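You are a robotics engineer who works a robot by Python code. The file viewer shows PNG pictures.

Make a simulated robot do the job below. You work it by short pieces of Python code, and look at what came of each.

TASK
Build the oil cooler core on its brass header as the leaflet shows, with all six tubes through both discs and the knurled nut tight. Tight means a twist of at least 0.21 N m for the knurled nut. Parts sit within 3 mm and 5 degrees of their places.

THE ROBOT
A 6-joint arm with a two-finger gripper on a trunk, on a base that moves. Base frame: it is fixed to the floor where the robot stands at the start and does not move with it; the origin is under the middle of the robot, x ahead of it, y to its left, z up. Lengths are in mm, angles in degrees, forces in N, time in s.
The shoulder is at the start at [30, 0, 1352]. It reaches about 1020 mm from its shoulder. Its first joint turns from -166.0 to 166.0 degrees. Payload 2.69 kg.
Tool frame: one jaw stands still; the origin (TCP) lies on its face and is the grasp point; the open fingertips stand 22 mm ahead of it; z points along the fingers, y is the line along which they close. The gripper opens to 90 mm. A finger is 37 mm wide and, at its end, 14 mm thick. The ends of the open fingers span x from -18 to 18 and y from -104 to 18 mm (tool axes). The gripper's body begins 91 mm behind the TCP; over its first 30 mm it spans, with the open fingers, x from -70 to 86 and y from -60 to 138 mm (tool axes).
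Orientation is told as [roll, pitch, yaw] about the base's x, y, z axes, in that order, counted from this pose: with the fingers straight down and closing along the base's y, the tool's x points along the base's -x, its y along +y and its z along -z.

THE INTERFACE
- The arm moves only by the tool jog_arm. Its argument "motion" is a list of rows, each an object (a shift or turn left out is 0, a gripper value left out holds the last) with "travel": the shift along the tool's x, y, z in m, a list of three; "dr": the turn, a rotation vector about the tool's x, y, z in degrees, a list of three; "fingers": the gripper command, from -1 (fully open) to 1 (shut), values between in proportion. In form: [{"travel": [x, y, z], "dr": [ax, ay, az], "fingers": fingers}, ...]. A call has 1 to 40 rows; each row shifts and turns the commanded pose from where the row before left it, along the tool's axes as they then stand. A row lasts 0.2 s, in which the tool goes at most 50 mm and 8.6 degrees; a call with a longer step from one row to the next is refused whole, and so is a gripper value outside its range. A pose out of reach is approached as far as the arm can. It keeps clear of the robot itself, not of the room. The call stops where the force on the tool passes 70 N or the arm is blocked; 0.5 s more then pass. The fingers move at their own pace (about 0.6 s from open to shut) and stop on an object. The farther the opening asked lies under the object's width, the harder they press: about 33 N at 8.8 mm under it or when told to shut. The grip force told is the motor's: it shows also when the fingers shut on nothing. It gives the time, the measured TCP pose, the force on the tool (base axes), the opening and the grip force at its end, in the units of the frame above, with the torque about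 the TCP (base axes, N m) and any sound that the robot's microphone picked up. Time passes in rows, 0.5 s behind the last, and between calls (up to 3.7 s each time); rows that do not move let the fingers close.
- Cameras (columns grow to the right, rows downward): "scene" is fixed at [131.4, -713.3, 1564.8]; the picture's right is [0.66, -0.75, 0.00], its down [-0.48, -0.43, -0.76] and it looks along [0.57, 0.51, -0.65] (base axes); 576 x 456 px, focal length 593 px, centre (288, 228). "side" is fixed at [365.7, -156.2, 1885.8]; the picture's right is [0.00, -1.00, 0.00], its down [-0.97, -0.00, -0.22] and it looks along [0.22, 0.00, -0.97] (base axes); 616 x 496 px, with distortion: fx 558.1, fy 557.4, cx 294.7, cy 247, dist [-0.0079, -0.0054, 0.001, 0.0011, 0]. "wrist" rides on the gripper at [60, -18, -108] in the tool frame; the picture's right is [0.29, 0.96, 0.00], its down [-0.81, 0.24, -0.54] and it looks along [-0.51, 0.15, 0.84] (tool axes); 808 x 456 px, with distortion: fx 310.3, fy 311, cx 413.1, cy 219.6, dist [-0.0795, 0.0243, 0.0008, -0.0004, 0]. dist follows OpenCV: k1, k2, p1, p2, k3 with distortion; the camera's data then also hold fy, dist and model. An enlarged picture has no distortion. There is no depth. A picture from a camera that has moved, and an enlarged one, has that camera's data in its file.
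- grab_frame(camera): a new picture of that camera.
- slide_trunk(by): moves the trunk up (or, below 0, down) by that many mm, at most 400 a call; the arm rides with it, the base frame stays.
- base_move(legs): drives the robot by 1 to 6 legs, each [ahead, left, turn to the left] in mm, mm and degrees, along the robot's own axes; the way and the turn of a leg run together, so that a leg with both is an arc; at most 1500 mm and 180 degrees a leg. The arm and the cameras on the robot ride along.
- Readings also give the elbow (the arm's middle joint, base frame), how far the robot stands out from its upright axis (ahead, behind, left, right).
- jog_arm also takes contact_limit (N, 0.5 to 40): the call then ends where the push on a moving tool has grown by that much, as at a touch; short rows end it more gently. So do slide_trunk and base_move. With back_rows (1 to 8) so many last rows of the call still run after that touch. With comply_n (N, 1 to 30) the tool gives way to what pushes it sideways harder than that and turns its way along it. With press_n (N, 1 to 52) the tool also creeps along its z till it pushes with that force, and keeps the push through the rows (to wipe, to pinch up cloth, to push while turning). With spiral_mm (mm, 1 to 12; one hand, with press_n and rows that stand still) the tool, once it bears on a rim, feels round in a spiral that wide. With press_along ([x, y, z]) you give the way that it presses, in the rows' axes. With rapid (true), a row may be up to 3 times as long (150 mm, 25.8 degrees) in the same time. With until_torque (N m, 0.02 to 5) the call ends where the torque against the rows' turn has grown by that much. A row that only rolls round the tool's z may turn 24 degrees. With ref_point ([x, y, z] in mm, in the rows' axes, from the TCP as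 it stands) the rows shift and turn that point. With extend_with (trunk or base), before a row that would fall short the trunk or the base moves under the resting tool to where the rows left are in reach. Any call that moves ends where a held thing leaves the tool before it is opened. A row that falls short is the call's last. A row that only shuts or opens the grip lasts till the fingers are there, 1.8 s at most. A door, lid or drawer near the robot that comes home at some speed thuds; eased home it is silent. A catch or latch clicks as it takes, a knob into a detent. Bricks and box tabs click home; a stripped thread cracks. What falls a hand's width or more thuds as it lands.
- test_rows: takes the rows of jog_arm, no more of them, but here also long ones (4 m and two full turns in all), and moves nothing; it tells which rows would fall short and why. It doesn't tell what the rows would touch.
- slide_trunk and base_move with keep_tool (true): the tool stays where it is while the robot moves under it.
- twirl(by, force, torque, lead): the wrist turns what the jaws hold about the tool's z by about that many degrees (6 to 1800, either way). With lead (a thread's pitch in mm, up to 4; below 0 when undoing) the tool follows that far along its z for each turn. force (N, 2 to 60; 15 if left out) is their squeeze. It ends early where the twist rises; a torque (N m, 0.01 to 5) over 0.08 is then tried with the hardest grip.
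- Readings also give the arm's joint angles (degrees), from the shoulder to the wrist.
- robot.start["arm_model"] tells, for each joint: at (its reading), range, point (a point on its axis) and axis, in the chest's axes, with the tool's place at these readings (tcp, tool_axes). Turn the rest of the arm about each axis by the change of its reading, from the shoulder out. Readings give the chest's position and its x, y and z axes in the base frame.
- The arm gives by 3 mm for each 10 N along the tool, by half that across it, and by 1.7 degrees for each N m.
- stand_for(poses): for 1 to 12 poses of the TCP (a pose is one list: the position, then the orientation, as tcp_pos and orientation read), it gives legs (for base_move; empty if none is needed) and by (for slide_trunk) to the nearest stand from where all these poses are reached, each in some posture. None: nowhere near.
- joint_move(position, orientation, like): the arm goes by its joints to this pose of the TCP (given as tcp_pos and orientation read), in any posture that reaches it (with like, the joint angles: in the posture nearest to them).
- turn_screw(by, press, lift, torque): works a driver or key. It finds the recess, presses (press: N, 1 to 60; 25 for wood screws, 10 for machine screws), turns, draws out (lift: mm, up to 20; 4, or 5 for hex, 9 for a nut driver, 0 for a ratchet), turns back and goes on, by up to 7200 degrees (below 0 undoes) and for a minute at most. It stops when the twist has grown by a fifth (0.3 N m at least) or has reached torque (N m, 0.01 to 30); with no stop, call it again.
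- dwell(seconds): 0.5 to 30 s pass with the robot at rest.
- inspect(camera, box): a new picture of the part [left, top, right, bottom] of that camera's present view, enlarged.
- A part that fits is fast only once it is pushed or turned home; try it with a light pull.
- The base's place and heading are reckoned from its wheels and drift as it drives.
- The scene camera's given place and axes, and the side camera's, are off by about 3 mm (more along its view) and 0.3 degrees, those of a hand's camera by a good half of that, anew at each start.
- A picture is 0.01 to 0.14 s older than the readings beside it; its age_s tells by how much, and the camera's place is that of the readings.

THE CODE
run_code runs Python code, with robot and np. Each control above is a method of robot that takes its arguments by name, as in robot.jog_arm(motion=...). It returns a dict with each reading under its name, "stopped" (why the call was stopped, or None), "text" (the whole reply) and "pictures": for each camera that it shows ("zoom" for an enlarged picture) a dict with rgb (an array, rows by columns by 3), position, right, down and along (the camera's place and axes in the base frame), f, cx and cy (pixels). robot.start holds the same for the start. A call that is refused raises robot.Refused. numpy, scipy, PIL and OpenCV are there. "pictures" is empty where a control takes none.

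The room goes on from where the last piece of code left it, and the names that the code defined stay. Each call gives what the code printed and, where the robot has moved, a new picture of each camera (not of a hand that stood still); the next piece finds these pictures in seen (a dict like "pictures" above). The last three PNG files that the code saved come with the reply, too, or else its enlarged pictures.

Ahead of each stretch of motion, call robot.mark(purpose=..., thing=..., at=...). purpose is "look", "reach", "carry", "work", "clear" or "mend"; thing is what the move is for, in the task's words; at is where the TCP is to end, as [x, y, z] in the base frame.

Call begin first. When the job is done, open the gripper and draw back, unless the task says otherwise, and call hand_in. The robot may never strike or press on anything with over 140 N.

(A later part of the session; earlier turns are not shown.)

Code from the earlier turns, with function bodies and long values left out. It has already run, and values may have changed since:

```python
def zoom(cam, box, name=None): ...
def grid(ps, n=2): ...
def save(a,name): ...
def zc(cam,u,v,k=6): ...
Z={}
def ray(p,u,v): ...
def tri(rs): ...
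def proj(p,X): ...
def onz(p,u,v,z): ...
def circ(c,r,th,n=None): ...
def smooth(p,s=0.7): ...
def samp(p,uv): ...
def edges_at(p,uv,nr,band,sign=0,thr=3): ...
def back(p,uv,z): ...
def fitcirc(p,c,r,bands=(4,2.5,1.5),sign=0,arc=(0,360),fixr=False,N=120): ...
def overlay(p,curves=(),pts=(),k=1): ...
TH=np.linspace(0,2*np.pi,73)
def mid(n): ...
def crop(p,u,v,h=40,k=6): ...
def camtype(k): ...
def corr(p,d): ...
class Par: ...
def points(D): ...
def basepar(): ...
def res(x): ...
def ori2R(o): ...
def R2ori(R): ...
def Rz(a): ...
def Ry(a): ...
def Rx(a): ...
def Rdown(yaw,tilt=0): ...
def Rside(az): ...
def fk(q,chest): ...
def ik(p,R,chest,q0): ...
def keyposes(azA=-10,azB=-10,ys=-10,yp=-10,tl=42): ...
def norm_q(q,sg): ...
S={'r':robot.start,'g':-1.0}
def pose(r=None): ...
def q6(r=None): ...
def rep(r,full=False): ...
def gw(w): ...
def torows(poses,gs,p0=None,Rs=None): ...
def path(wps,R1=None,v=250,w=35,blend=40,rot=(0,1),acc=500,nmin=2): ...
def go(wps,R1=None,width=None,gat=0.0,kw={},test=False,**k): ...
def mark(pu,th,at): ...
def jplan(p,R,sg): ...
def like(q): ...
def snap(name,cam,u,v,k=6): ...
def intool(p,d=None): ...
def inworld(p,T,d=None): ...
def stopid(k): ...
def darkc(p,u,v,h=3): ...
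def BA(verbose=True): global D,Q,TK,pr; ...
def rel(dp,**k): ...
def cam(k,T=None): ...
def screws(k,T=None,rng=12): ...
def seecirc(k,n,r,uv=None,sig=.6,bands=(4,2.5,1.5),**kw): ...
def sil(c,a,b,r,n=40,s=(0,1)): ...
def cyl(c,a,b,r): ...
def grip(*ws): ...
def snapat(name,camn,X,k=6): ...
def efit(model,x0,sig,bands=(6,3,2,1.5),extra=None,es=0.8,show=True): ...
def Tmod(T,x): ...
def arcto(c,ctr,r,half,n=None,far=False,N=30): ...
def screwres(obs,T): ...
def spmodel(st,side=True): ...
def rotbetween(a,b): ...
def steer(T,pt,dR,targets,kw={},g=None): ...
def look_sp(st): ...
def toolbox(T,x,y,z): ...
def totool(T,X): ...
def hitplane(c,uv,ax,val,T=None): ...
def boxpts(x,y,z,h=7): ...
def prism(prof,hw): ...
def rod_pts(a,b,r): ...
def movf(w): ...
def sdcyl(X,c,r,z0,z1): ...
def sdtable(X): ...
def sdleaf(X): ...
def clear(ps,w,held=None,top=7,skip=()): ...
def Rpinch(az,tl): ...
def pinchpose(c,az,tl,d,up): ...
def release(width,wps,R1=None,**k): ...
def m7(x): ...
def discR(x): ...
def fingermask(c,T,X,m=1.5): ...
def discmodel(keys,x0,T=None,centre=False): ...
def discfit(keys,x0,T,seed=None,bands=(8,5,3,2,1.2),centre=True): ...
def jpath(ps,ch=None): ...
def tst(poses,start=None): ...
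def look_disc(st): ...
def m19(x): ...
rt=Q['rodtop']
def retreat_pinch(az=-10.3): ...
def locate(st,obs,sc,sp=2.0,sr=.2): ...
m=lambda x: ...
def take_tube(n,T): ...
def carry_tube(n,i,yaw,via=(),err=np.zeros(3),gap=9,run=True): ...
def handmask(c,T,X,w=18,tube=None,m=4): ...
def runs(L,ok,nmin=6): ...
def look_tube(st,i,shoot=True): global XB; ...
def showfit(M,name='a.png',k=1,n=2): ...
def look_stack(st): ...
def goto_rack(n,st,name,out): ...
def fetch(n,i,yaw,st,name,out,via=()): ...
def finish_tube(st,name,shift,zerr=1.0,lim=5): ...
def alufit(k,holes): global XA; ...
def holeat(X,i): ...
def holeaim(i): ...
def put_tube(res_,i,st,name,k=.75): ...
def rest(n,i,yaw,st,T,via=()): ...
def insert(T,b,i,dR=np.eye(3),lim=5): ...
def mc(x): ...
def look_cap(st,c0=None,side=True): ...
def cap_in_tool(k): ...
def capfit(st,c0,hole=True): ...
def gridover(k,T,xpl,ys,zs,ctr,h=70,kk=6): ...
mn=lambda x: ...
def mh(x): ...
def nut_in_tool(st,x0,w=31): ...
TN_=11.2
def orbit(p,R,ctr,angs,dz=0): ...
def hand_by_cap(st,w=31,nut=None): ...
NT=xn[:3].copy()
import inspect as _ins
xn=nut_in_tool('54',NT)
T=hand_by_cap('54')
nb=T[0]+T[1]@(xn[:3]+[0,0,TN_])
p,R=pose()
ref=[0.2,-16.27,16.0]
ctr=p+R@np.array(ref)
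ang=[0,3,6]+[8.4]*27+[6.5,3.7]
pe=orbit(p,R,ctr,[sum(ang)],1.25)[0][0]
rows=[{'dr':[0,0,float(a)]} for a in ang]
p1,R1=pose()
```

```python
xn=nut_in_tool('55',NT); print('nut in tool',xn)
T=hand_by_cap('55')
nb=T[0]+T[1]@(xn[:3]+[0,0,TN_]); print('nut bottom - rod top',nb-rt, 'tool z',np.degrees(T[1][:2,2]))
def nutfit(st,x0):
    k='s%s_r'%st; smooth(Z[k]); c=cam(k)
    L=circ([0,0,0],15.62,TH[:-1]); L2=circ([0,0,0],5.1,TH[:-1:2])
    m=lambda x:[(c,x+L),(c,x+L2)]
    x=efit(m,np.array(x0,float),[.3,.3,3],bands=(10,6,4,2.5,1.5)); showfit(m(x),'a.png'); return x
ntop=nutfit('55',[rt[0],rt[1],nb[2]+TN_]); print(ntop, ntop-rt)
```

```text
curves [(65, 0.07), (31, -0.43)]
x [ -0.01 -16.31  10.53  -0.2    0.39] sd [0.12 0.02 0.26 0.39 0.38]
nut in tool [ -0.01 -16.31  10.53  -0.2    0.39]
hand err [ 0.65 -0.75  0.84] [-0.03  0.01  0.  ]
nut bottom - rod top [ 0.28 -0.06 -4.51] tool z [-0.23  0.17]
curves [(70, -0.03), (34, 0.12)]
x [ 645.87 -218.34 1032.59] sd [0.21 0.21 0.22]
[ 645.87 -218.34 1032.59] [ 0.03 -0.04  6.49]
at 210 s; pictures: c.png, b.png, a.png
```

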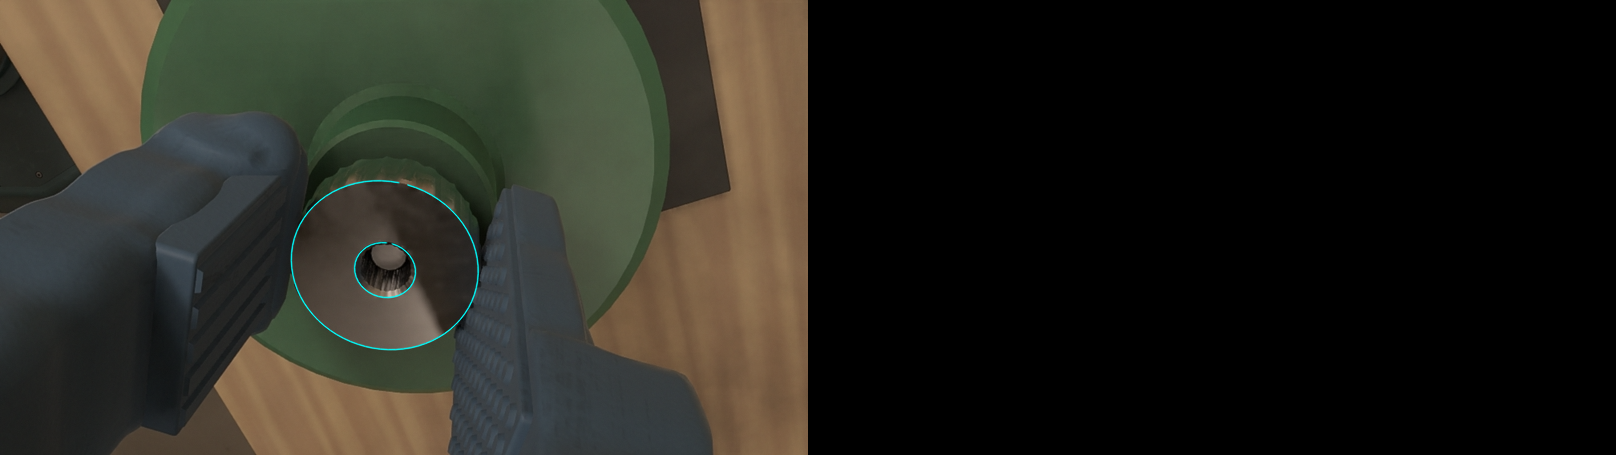

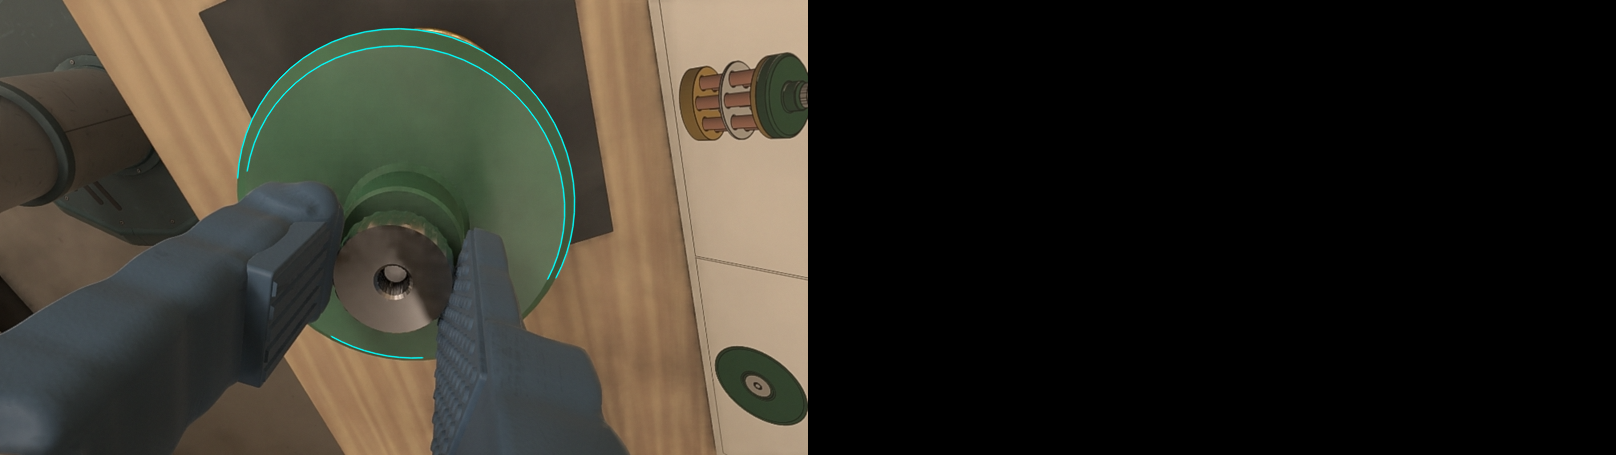

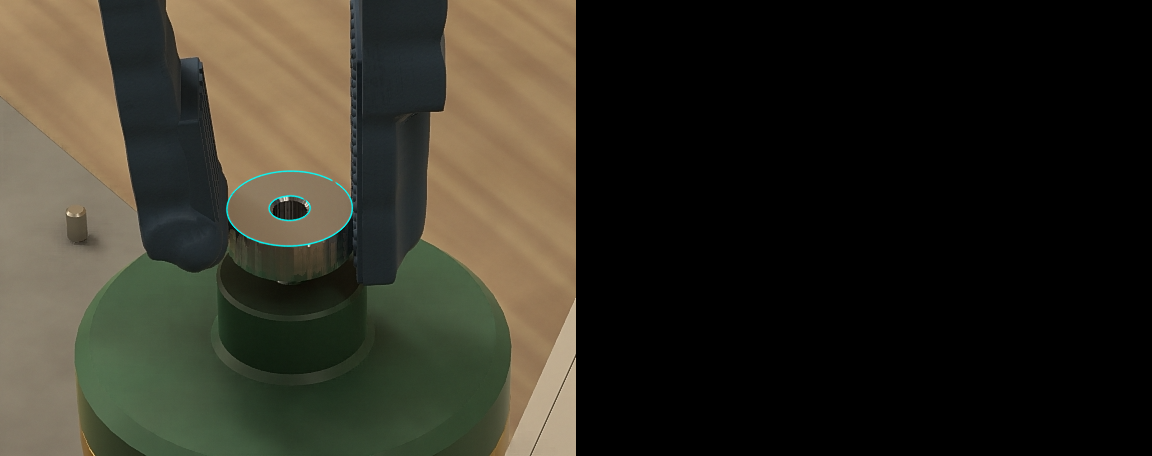

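```python
p,R=pose(); ref=[0.0,-16.3,16.0]; ctr=p+R@np.array(ref)
ps=orbit(p,R,ctr,[5,12,18],1.25)
ps=[(q+np.array([-0.6,0.1,1.0])*f,Rq) for (q,Rq),f in zip(ps,(.4,.8,1))]
mark('work','knurled nut',orbit(p,R,ctr,[33],1.25)[0][0])
r=rep(robot.jog_arm(motion=torows(ps,[None]*3)))
p,R=pose(); c0=p+R@np.array(ref); print('ctr',c0)
r=rep(robot.twirl(by=15,force=5,lead=1.25),True)
p1,R1=pose(); print('nut centre in tool now',R1.T@(c0-p1))
snapat('s56_r','scene',rt,6); snap('w56_h','wrist',378,180,3)
save(np.hstack([Z['s56_r']['rgb'][:450],Z['w56_h']['rgb'][:450]]),'a.png')
```

```text
t 210.5 tcp [652.0, -231.4, 1041.8] ori [-0.1, 0.0, -154.1] F [-2.7, 0.7, -0.3] T [-0.09, -0.06, 0.06] w 30.7 g 27.8 stop None {"joints allow a turn about the tool's z of": [40.0, -300.0]}
ctr [ 644.87 -216.71 1025.83]
clock: 213.0
tcp_pos: [653.5, -233.1, 1044.1]
orientation: [-0.1, 0.0, -168.9]
ft_force: [0.0, -0.9, 0.0]
mean force: [-4.49, -0.78, 0.2]
torque: [0.0, -0.02, 0.02]
gripper_width: 47.5
grasp_force: 0.2
joint angles: [23.5, 51.3, 0.0, 95.1, 0.2, 33.5, 145.2]
elbow: [430.3, -134.1, 1576.9]
trunk travel left (down, up): [-421.0, 119.0]
robot x, y, heading: [86.2, -1.3, -0.2]
stands out: [650.0, 270.0, 270.0, 390.0]
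chest position: [90.7, -2.0, 1350.6]
chest axes: [[1.0, -0.0011, -0.0034], [0.0011, 1.0, 0.0014], [0.0034, -0.0014, 1.0]]
fingers rolled: 15.0
strokes: 1
nut centre in tool now [ -5.32 -17.71  18.3 ]
at 213 s; pictures: scene, wrist, side, a.png
```

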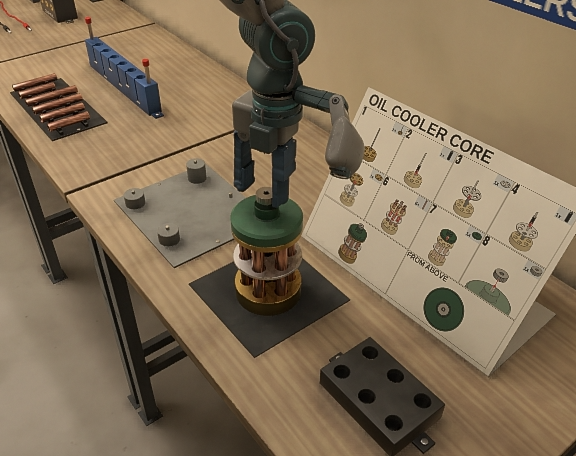

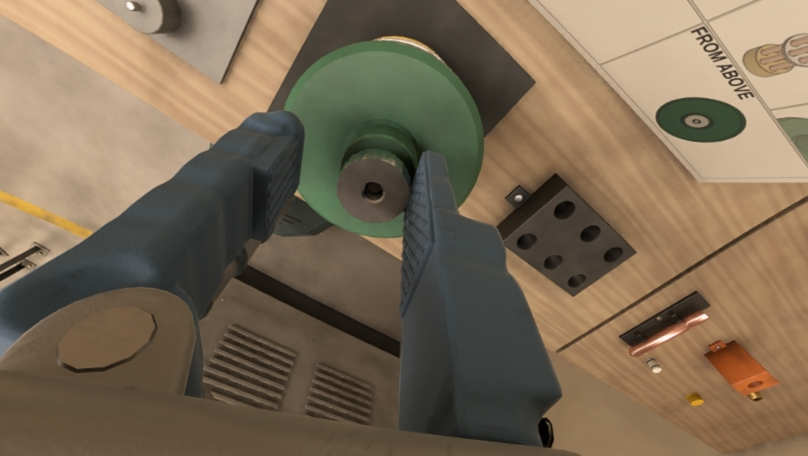

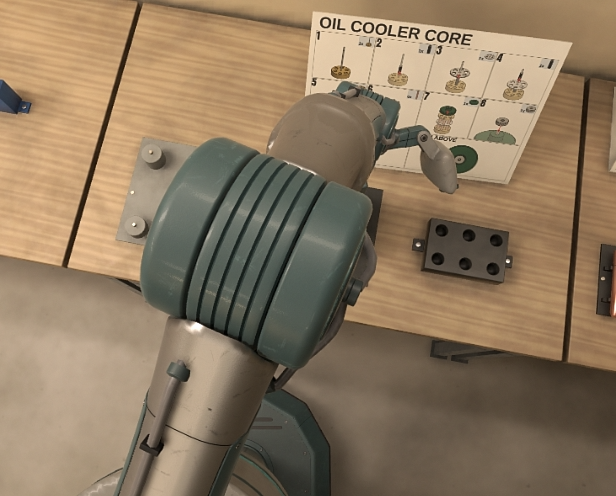

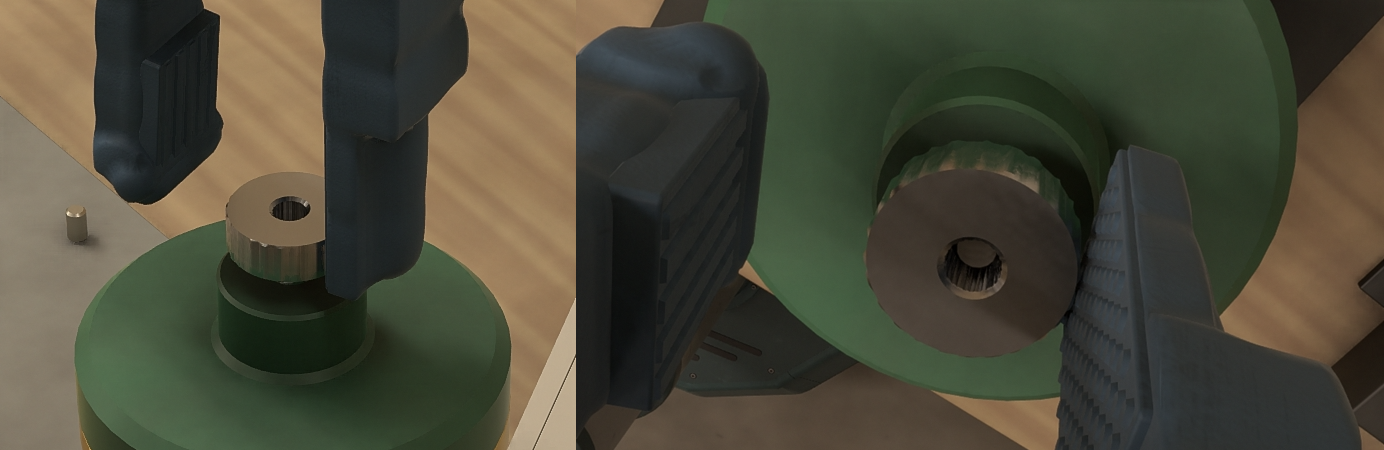

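```python
xn=nut_in_tool('56',np.array([-4.3,-16.5,11.0])); print('nut in tool',xn)
def nutfit(st,x0,arc=None,name='a.png'):
    k='s%s_r'%st; smooth(Z[k]); c=cam(k)
    L2=circ([0,0,0],5.1,TH[:-1:2])
    p,R=pose(); 
    L=circ([0,0,0],15.62,TH[:-1])
    try: Ls=runs(L,handmask(c,(p,R),L+np.array(x0),w=S['r']['gripper_width'],m=4))
    except Exception as e: print('mask',e); Ls=[L]
    m=lambda x:[(c,x+l) for l in Ls]+[(c,x+L2)]
    x=efit(m,np.array(x0,float),[.2,.2,3],bands=(8,5,3,1.5)); showfit(m(x),name); return x
ntop=nutfit('56',[rt[0],rt[1],1032.5]); print(ntop-rt)
p,R=pose(); ctr=p+R@xn[:3]
ps=[(ctr-Rz(a)@R@np.array([0,-21.5,12])-[0,0,9],Rz(a)@R) for a in np.arange(-10,316,10)]
print(clear(ps,46))
print(robot.start['arm_model']['joints'][-1] if 'joints' in robot.start['arm_model'] else robot.start['arm_model'])
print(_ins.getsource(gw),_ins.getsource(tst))
```

```text
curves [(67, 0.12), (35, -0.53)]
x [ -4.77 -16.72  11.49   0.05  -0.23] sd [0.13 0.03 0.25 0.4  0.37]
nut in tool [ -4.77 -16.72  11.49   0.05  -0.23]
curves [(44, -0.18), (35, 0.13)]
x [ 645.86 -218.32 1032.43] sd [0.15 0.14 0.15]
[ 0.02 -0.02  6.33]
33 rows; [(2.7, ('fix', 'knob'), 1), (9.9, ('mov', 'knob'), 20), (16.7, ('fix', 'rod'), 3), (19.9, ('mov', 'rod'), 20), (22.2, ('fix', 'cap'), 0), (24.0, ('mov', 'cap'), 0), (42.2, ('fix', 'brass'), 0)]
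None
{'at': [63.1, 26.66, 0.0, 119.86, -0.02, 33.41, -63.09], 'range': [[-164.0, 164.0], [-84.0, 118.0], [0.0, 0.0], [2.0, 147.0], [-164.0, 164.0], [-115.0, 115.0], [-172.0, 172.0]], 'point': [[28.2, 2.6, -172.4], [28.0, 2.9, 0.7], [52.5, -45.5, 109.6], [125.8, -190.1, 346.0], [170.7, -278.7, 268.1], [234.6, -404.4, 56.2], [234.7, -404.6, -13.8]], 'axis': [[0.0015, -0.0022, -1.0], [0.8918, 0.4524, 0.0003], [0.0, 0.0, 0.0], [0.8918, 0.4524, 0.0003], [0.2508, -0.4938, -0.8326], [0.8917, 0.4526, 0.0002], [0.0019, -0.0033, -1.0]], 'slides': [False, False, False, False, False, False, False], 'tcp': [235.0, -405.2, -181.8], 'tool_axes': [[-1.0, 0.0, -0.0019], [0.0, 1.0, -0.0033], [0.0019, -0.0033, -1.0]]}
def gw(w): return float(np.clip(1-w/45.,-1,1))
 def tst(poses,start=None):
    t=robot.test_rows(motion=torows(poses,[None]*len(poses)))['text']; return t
at 213 s; pictures: c.png, a.png
```

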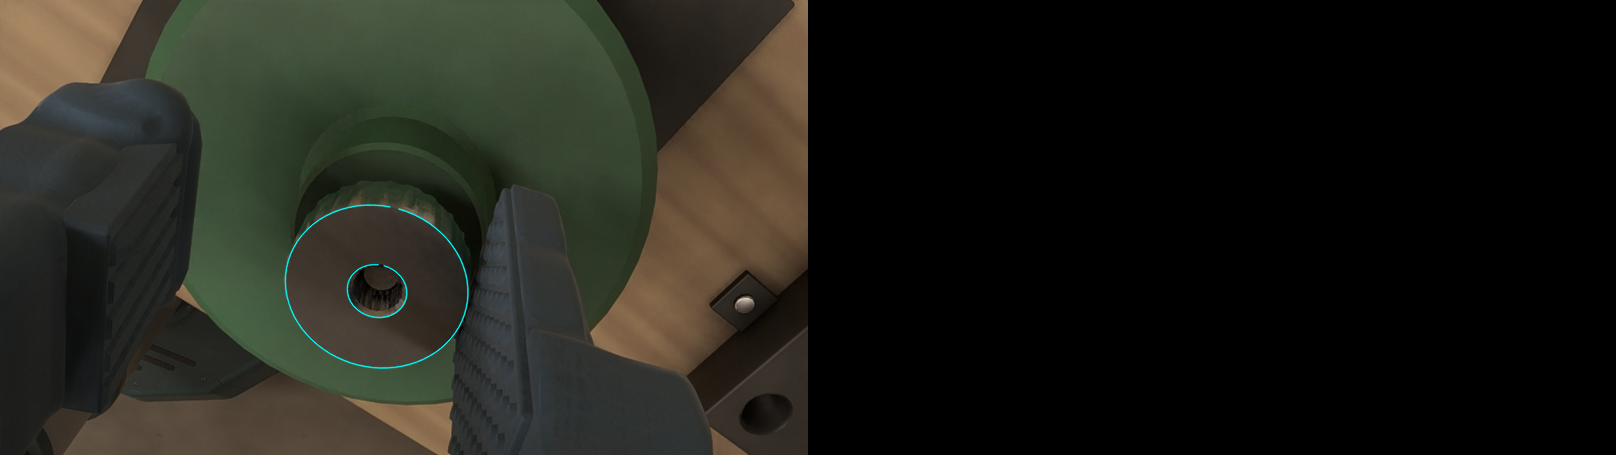

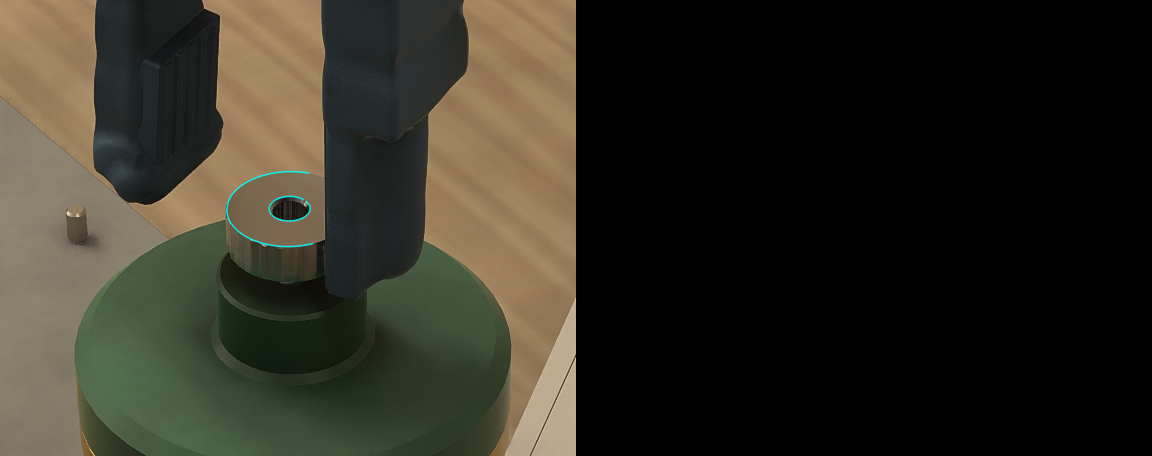

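```python
def profile(total,vmax,ramp=(.3,.7)):
    n=int(np.ceil(total/vmax-2*sum(ramp))); w=np.array(list(ramp)+[1]*max(n,0)+list(ramp)[::-1]); return np.cumsum(w/w.sum()*total)
def j6(): return S['r']['joint angles'][6]
def back(xn,total=None,opened=False,zt=11.6,test=False):
    """open, and swing back round the nut; xn = nut top centre in the tool frame"""
    p,R=pose(); top=p+R@xn[:3]
    if total is None: total=j6()+157
    A=profile(total,23.); n=len(A); ps=[]; gs=[]
    if not opened:
        ps+=[(p,R),(top-R@np.array([xn[0]*.5,xn[1]-1.5,xn[2]]),R)]; gs+=[gw(45),None]
    for i,a in enumerate(A):
        y=-21.5; x=0
        if i==0: y=-20.5; x=xn[0]*.3
        if i==n-2: y=-20
        if i==n-1: y=-17.8
        Rn=Rz(a)@R; ps.append((top-Rn@np.array([x,y,zt]),Rn)); gs.append(gw(45) if i<n-1 else gw(40))
    if test: print(tst(ps)); return
    mark('reach','knurled nut',ps[-1][0])
    return rep(robot.jog_arm(motion=torows(ps,gs),rapid=True))
back(xn,opened=True,test=True)
r=back(xn,opened=True)
print(j6())
xn=nut_in_tool('57',np.array([0,-17.8,11.6])); print('nut in tool',xn)
T=hand_by_cap('57',w=40,nut=ntop); print('by cap',totool(T,ntop),'tool z',np.degrees(T[1][:2,2]))
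```

```text
every row is in reach
t 216.8 tcp [631.3, -229.4, 1044.0] ori [0.2, 0.0, 133.3] F [-0.8, 0.9, 0.1] T [0.03, 0.02, -0.02] w 39.6 g 0.0 stop None {"joints allow a turn about the tool's z of": [330.0, -10.0]}
-156.9
curves [(71, 0.06), (36, -0.38)]
x [  0.79 -18.45  12.33   0.55  -0.24] sd [0.1  0.02 0.22 0.35 0.36]
nut in tool [  0.79 -18.45  12.33   0.55  -0.24]
hand err [ 0.66 -0.95  0.7 ] [-0.    0.02  0.  ]
by cap [  0.8  -18.42  12.19] tool z [-0.25 -0.09]
at 217 s; pictures: scene, wrist, side, c.png, b.png
```

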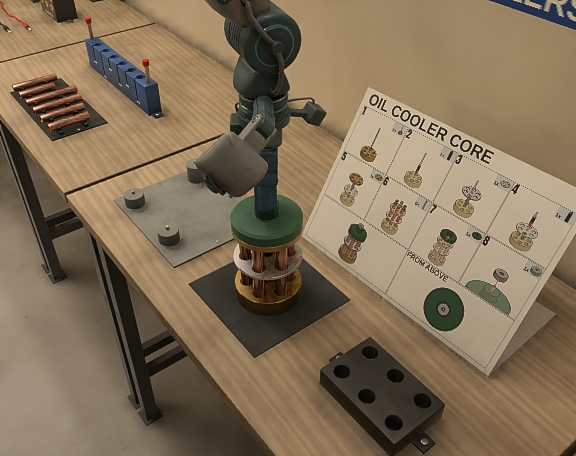

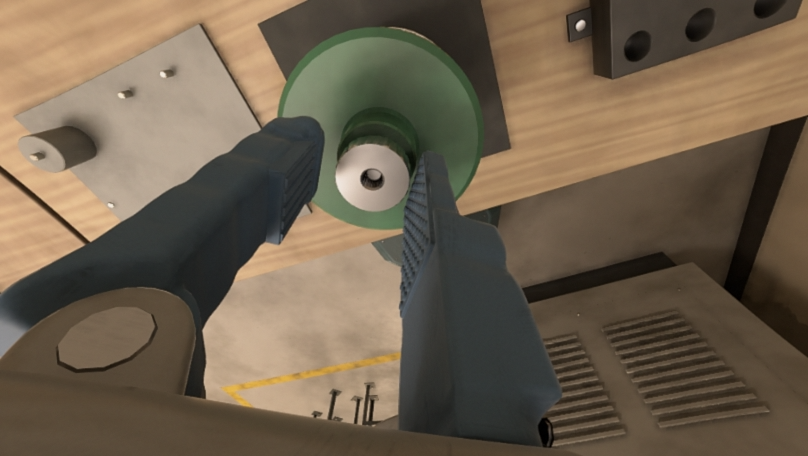

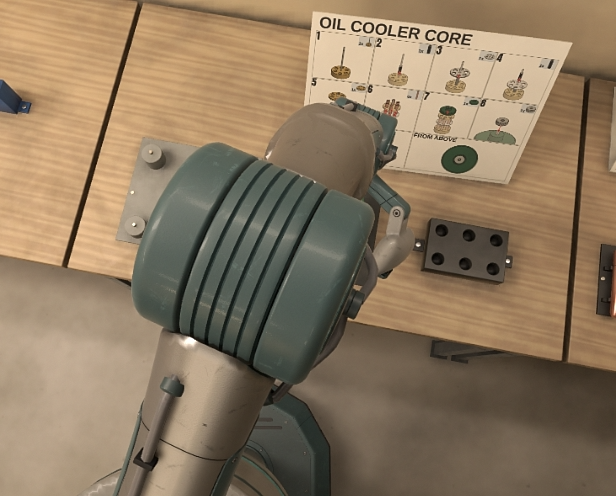

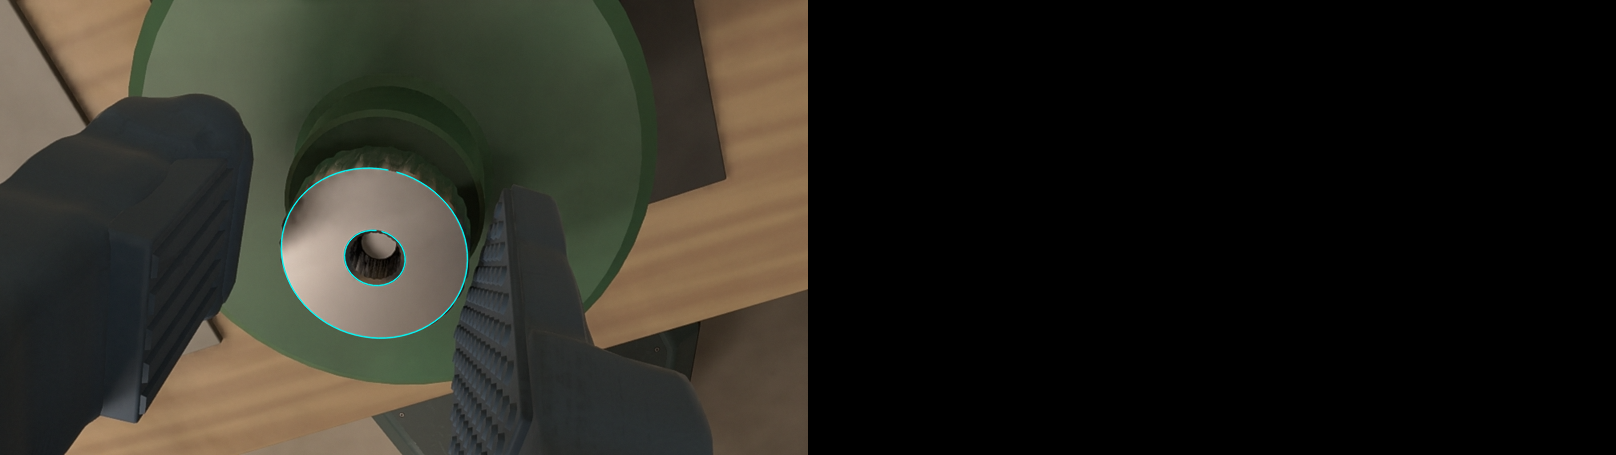

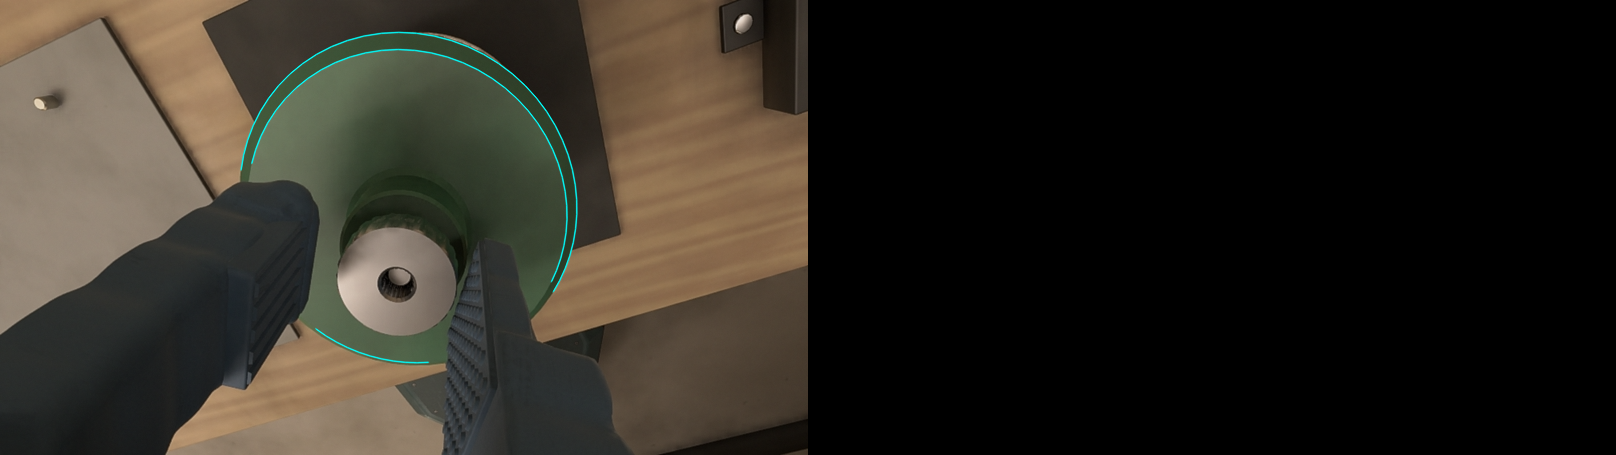

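```python
YN=-16.25
def fwd(xn,total,width=27,first=True,zt=11.6,kw=dict(contact_limit=8,until_torque=0.2),vmax=8.55,ramp=(.5,)):
    p,R=pose(); top=p+R@xn[:3]; ps=[]; gs=[]
    if first:
        p=top-R@np.array([0,YN,zt]); ps+=[(p,R),(p,R)]; gs+=[gw(35),gw(width)]
    o=orbit(p,R,top,profile(total,vmax,ramp),1.25); ps+=o; gs+=[None]*len(o)
    mark('work','knurled nut',ps[-1][0])
    return rep(robot.jog_arm(motion=torows(ps,gs),**kw))
x0=0.75*xn[:3]+0.25*np.array([0,-17.8,11.6])
r=fwd(x0,180)
xn=nut_in_tool('58',np.array([0,YN,11.6])); print('nut in tool',xn)
snapat('s58_r','scene',rt,6); save(Z['s58_r']['rgb'],'a.png')
```

```text
t 217.8 tcp [632.6, -229.2, 1043.9] ori [-0.2, -0.1, 133.4] F [2.3, 1.6, 1.2] T [0.02, -0.03, 0.0] w 30.4 g 12.4 stop stopped in row 2: the force on the tool changed by as much as was asked; the commanded pose now lies on the row's line, as far along as the tool got {"joints allow a turn about the tool's z of": [330.0, -10.0], 'stopped in row 2': "the force on the tool changed by as much as was asked; the commanded pose now lies on the row's line, as far along as the tool got"}
curves [(69, 0.05), (36, -0.32)]
x [  0.25 -16.14  11.88   0.07   0.03] sd [0.11 0.02 0.24 0.36 0.38]
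nut in tool [  0.25 -16.14  11.88   0.07   0.03]
at 218 s; pictures: scene, wrist, side, c.png, a.png
```

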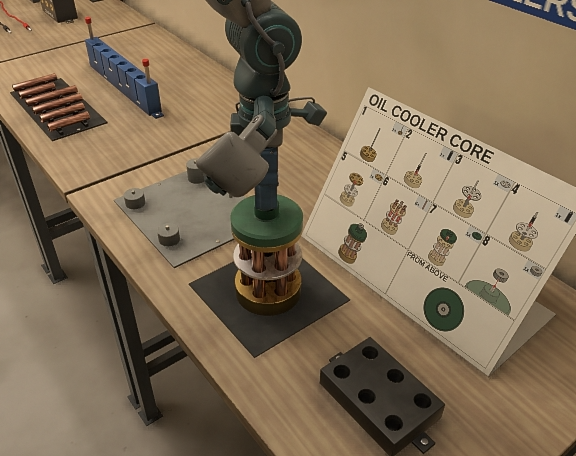

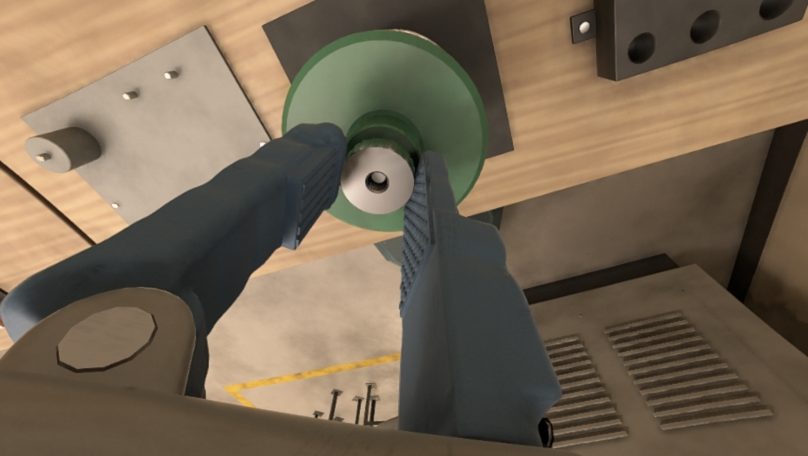

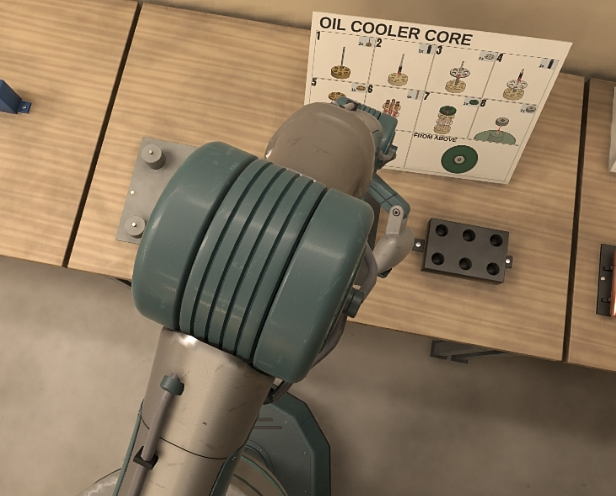

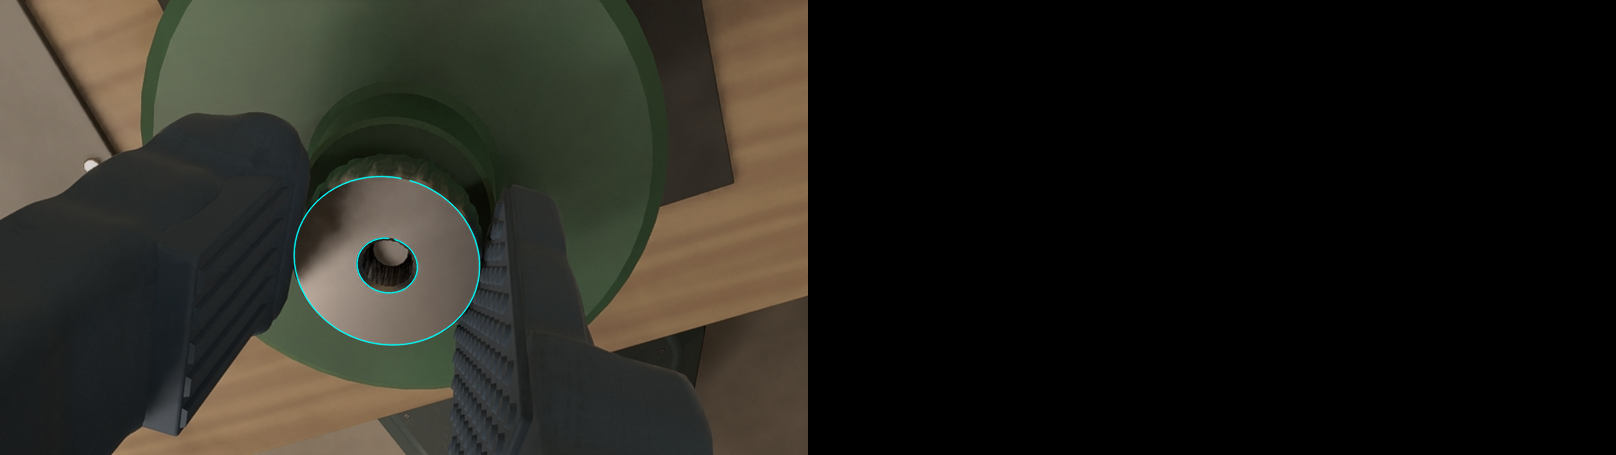

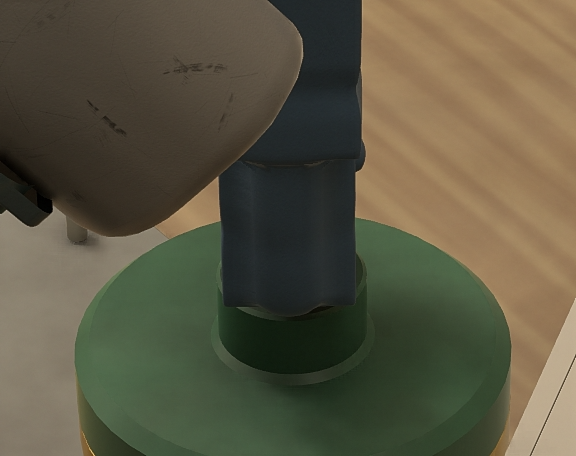

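```python
FB=np.array([-0.4,0.2,0.0]); YN=-16.15
def turn(total,kw=dict(contact_limit=8,until_torque=0.2),vmax=8.55,ramp=(.5,),gain=0.16,xn=0.2,fz=1.0,extra=np.zeros(3)):
    p,R=pose(); F=np.array(S['r']['ft_force'])-FB
    d=np.clip(np.array([gain*F[0],gain*F[1],0.2*(F[2]-fz)]),-1.2,1.2)+extra
    p=p+d; top=p+R@np.array([xn,YN,12])
    ps=orbit(p,R,top,profile(total,vmax,ramp),1.25)
    mark('work','knurled nut',ps[-1][0])
    return rep(robot.jog_arm(motion=torows(ps,[None]*len(ps)),**kw))
r=turn(180)
xn=nut_in_tool('59',np.array([0,YN,11.6])); print('nut in tool',xn)
snapat('s59_r','scene',rt,6); save(Z['s59_r']['rgb'],'a.png')
```

```text
t 222.8 tcp [656.1, -208.4, 1043.0] ori [-0.2, 0.1, -46.9] F [-2.1, -2.3, 0.8] T [0.01, 0.0, 0.04] w 30.4 g 12.5 stop None {"joints allow a turn about the tool's z of": [140.0, -200.0]}
curves [(64, 0.12), (36, -0.44)]
x [  0.09 -16.16  12.2    0.07  -0.45] sd [0.12 0.03 0.25 0.4  0.44]
nut in tool [  0.09 -16.16  12.2    0.07  -0.45]
at 223 s; pictures: scene, wrist, side, c.png, a.png
```

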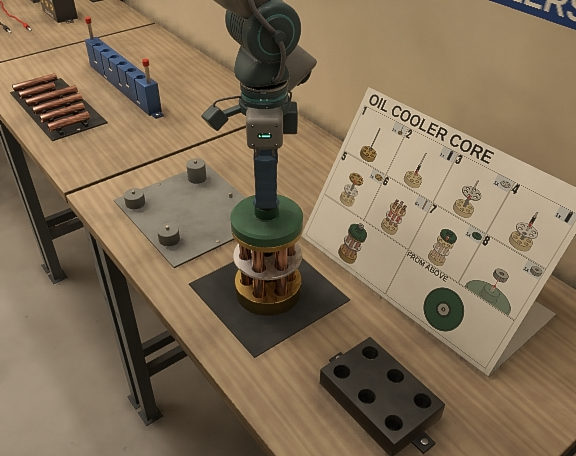

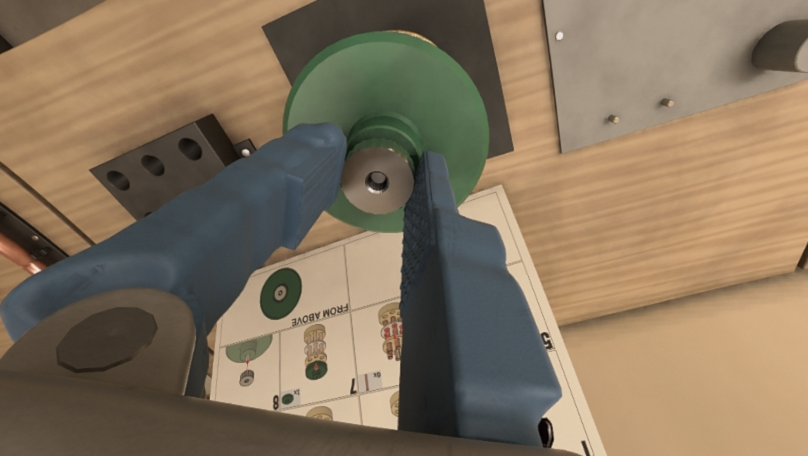

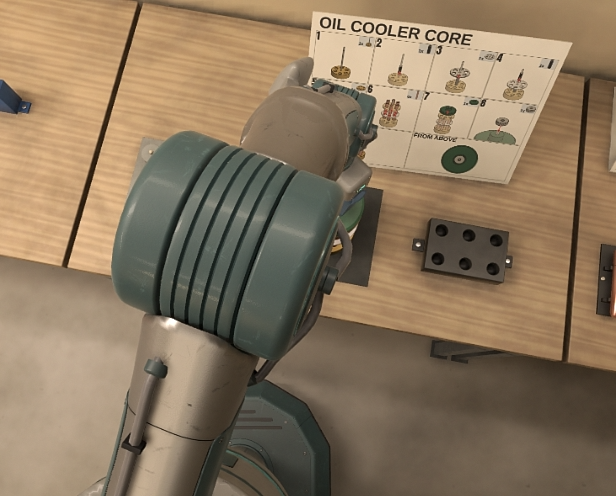

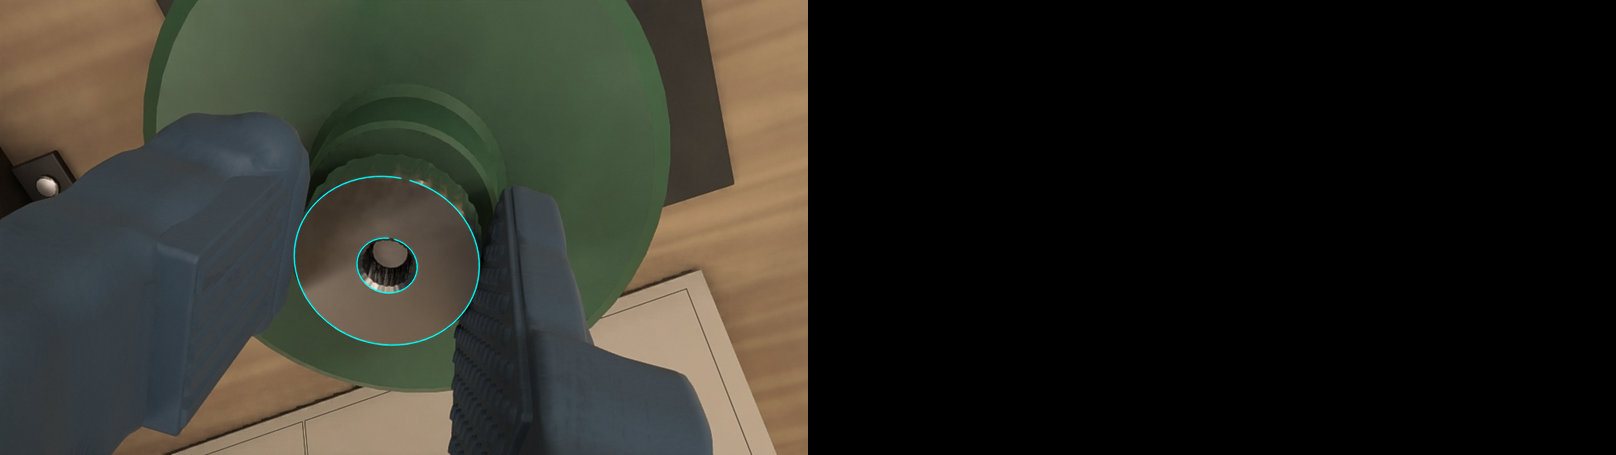

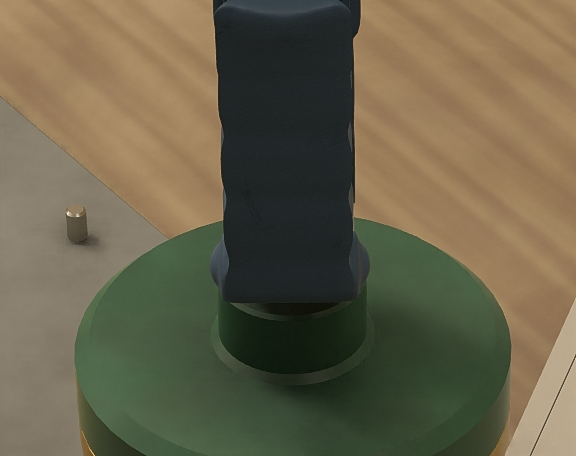

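```python
YN=-15.9
r=turn(157-j6())
xn=nut_in_tool('60',np.array([0,-16.15,11.9])); print('nut in tool',xn)
snapat('s60_r','scene',rt,6); ntop=nutfit('60',[rt[0],rt[1],1031.4]); print(ntop-rt)
T=hand_by_cap('60',w=31,nut=ntop); print('nut top by wrist',T[0]+T[1]@xn[:3]-rt)
```

```text
t 225.0 tcp [661.5, -220.1, 1048.9] ori [-0.6, 0.5, -98.8] F [-1.9, 1.2, 11.4] T [0.1, 0.39, 0.04] w 26.5 g 0.1 stop stopped in row 9: the force on the tool changed by as much as was asked; the commanded pose now lies on the row's line, as far along as the tool got {"joints allow a turn about the tool's z of": [90.0, -240.0], 'stopped in row 9': "the force on the tool changed by as much as was asked; the commanded pose now lies on the row's line, as far along as the tool got"}
curves [(59, 0.03), (36, -0.17)]
x [ -0.08 -17.07  17.63  -0.88  -0.16] sd [0.14 0.03 0.31 0.42 0.45]
nut in tool [ -0.08 -17.07  17.63  -0.88  -0.16]
curves [(15, -0.03), (27, -0.0)]
x [ 645.89 -218.35 1031.69] sd [0.15 0.14 0.16]
[ 0.05 -0.05  5.59]
hand err [ 1.7  -0.92  0.54] [-0.01 -0.03  0.  ]
nut top by wrist [0.3 0.  5.9]
at 225 s; pictures: scene, wrist, side, c.png, a.png, b.png
```

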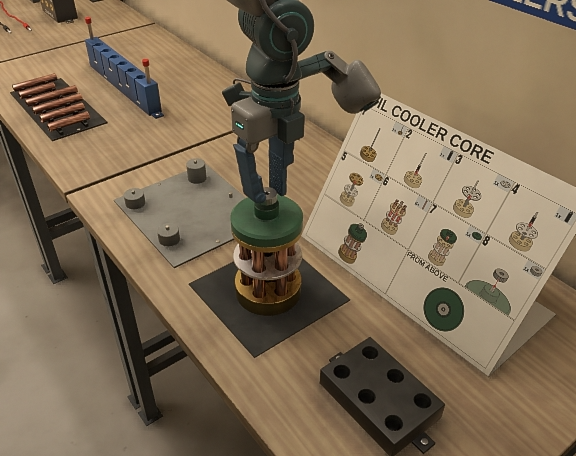

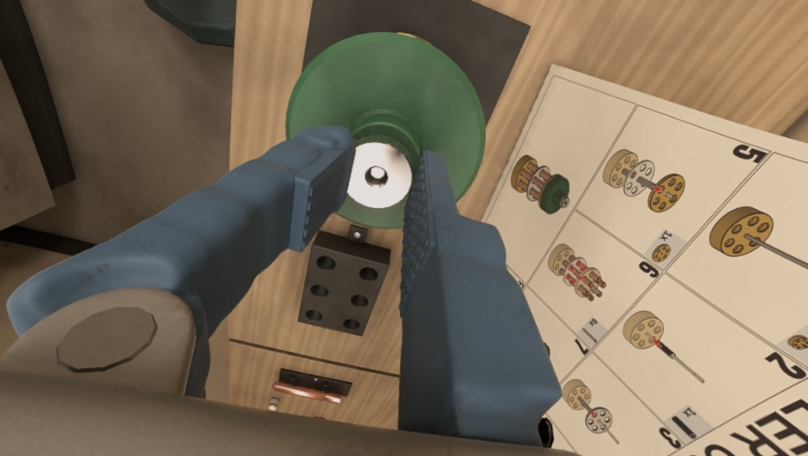

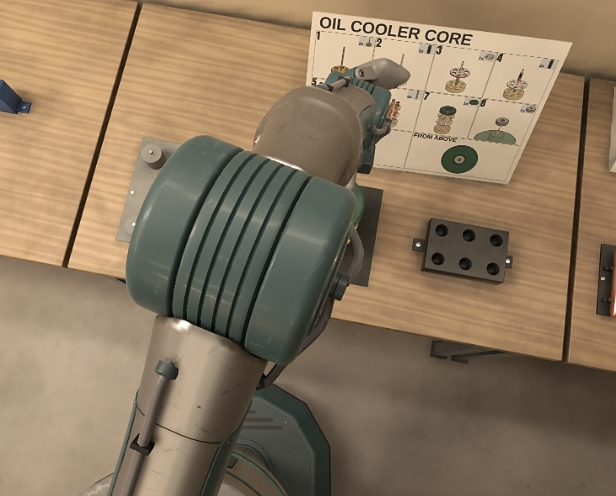

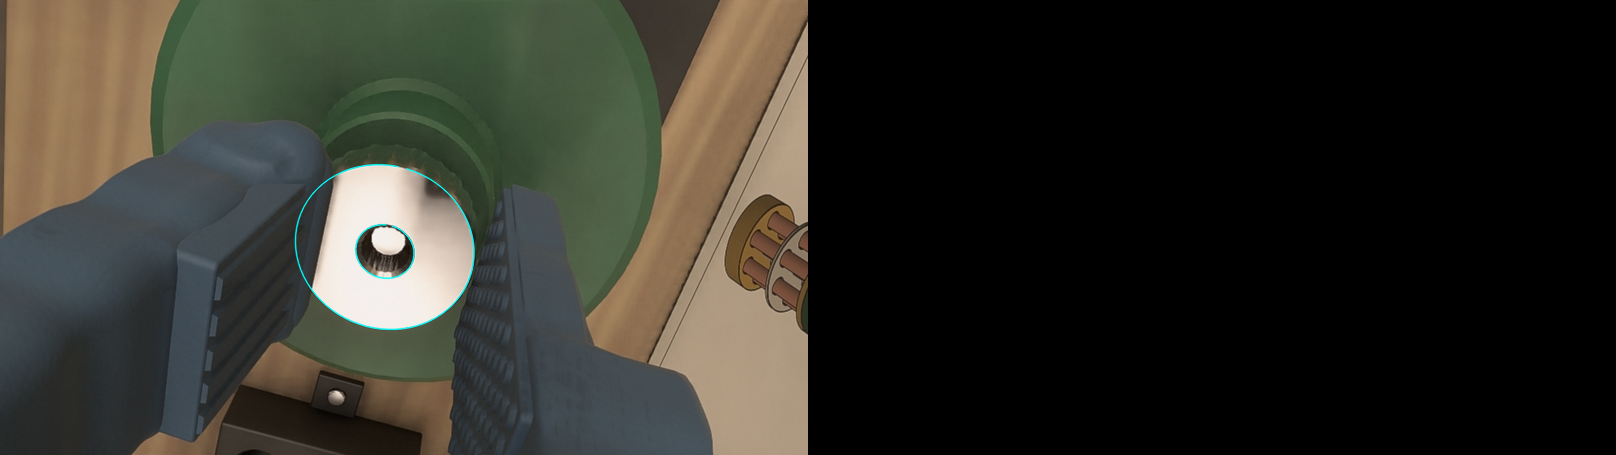

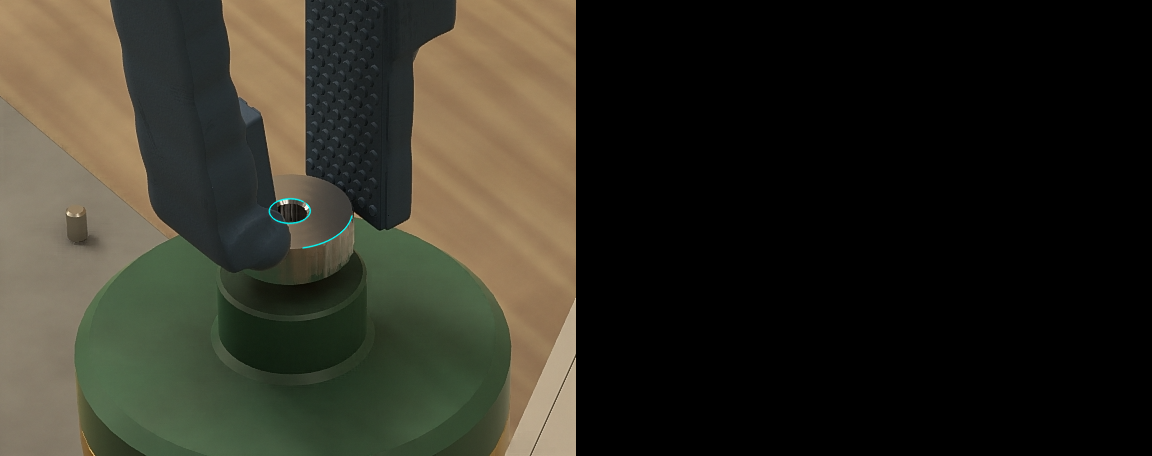

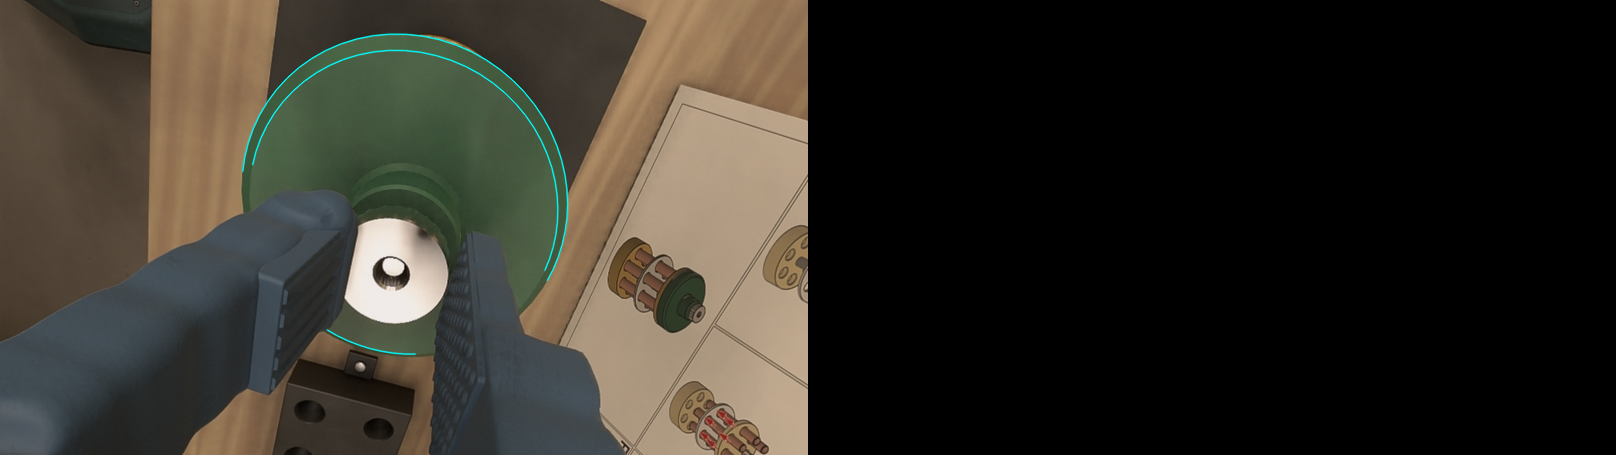

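```python
c=cam('s55_r'); T5=TK['55']
W=lambda L:T5[0]+np.array(L,float)@T5[1].T
import cv2
img=cv2.resize(Z['s55_r']['rgb'],None,fx=4,fy=4,interpolation=cv2.INTER_CUBIC).astype(float)
img=(255*(img/255)**0.55).astype(np.uint8).copy()
raw=img.copy()
def ln(a,b,col):
    uv=proj(c,W([a,b]))*4+1.5; cv2.line(img,tuple(int(v) for v in uv[0]),tuple(int(v) for v in uv[1]),col,1,cv2.LINE_AA); return uv
for z in range(-20,26,5):
    uv=ln([-14,-55,z],[-14,15,z],(255,255,0)); cv2.putText(img,str(z),tuple(int(v) for v in uv[1]),0,.6,(255,255,0),1)
for y in range(-55,16,5):
    uv=ln([-14,y,-20],[-14,y,25],(0,255,255)); cv2.putText(img,str(y),tuple(int(v) for v in uv[1]+[0,15]),0,.6,(0,255,255),1)
save(img[150:1300,400:1850],'a.png'); save(raw[150:1300,400:1850],'b.png')
```

```text
at 225 s; pictures: a.png, b.png
```

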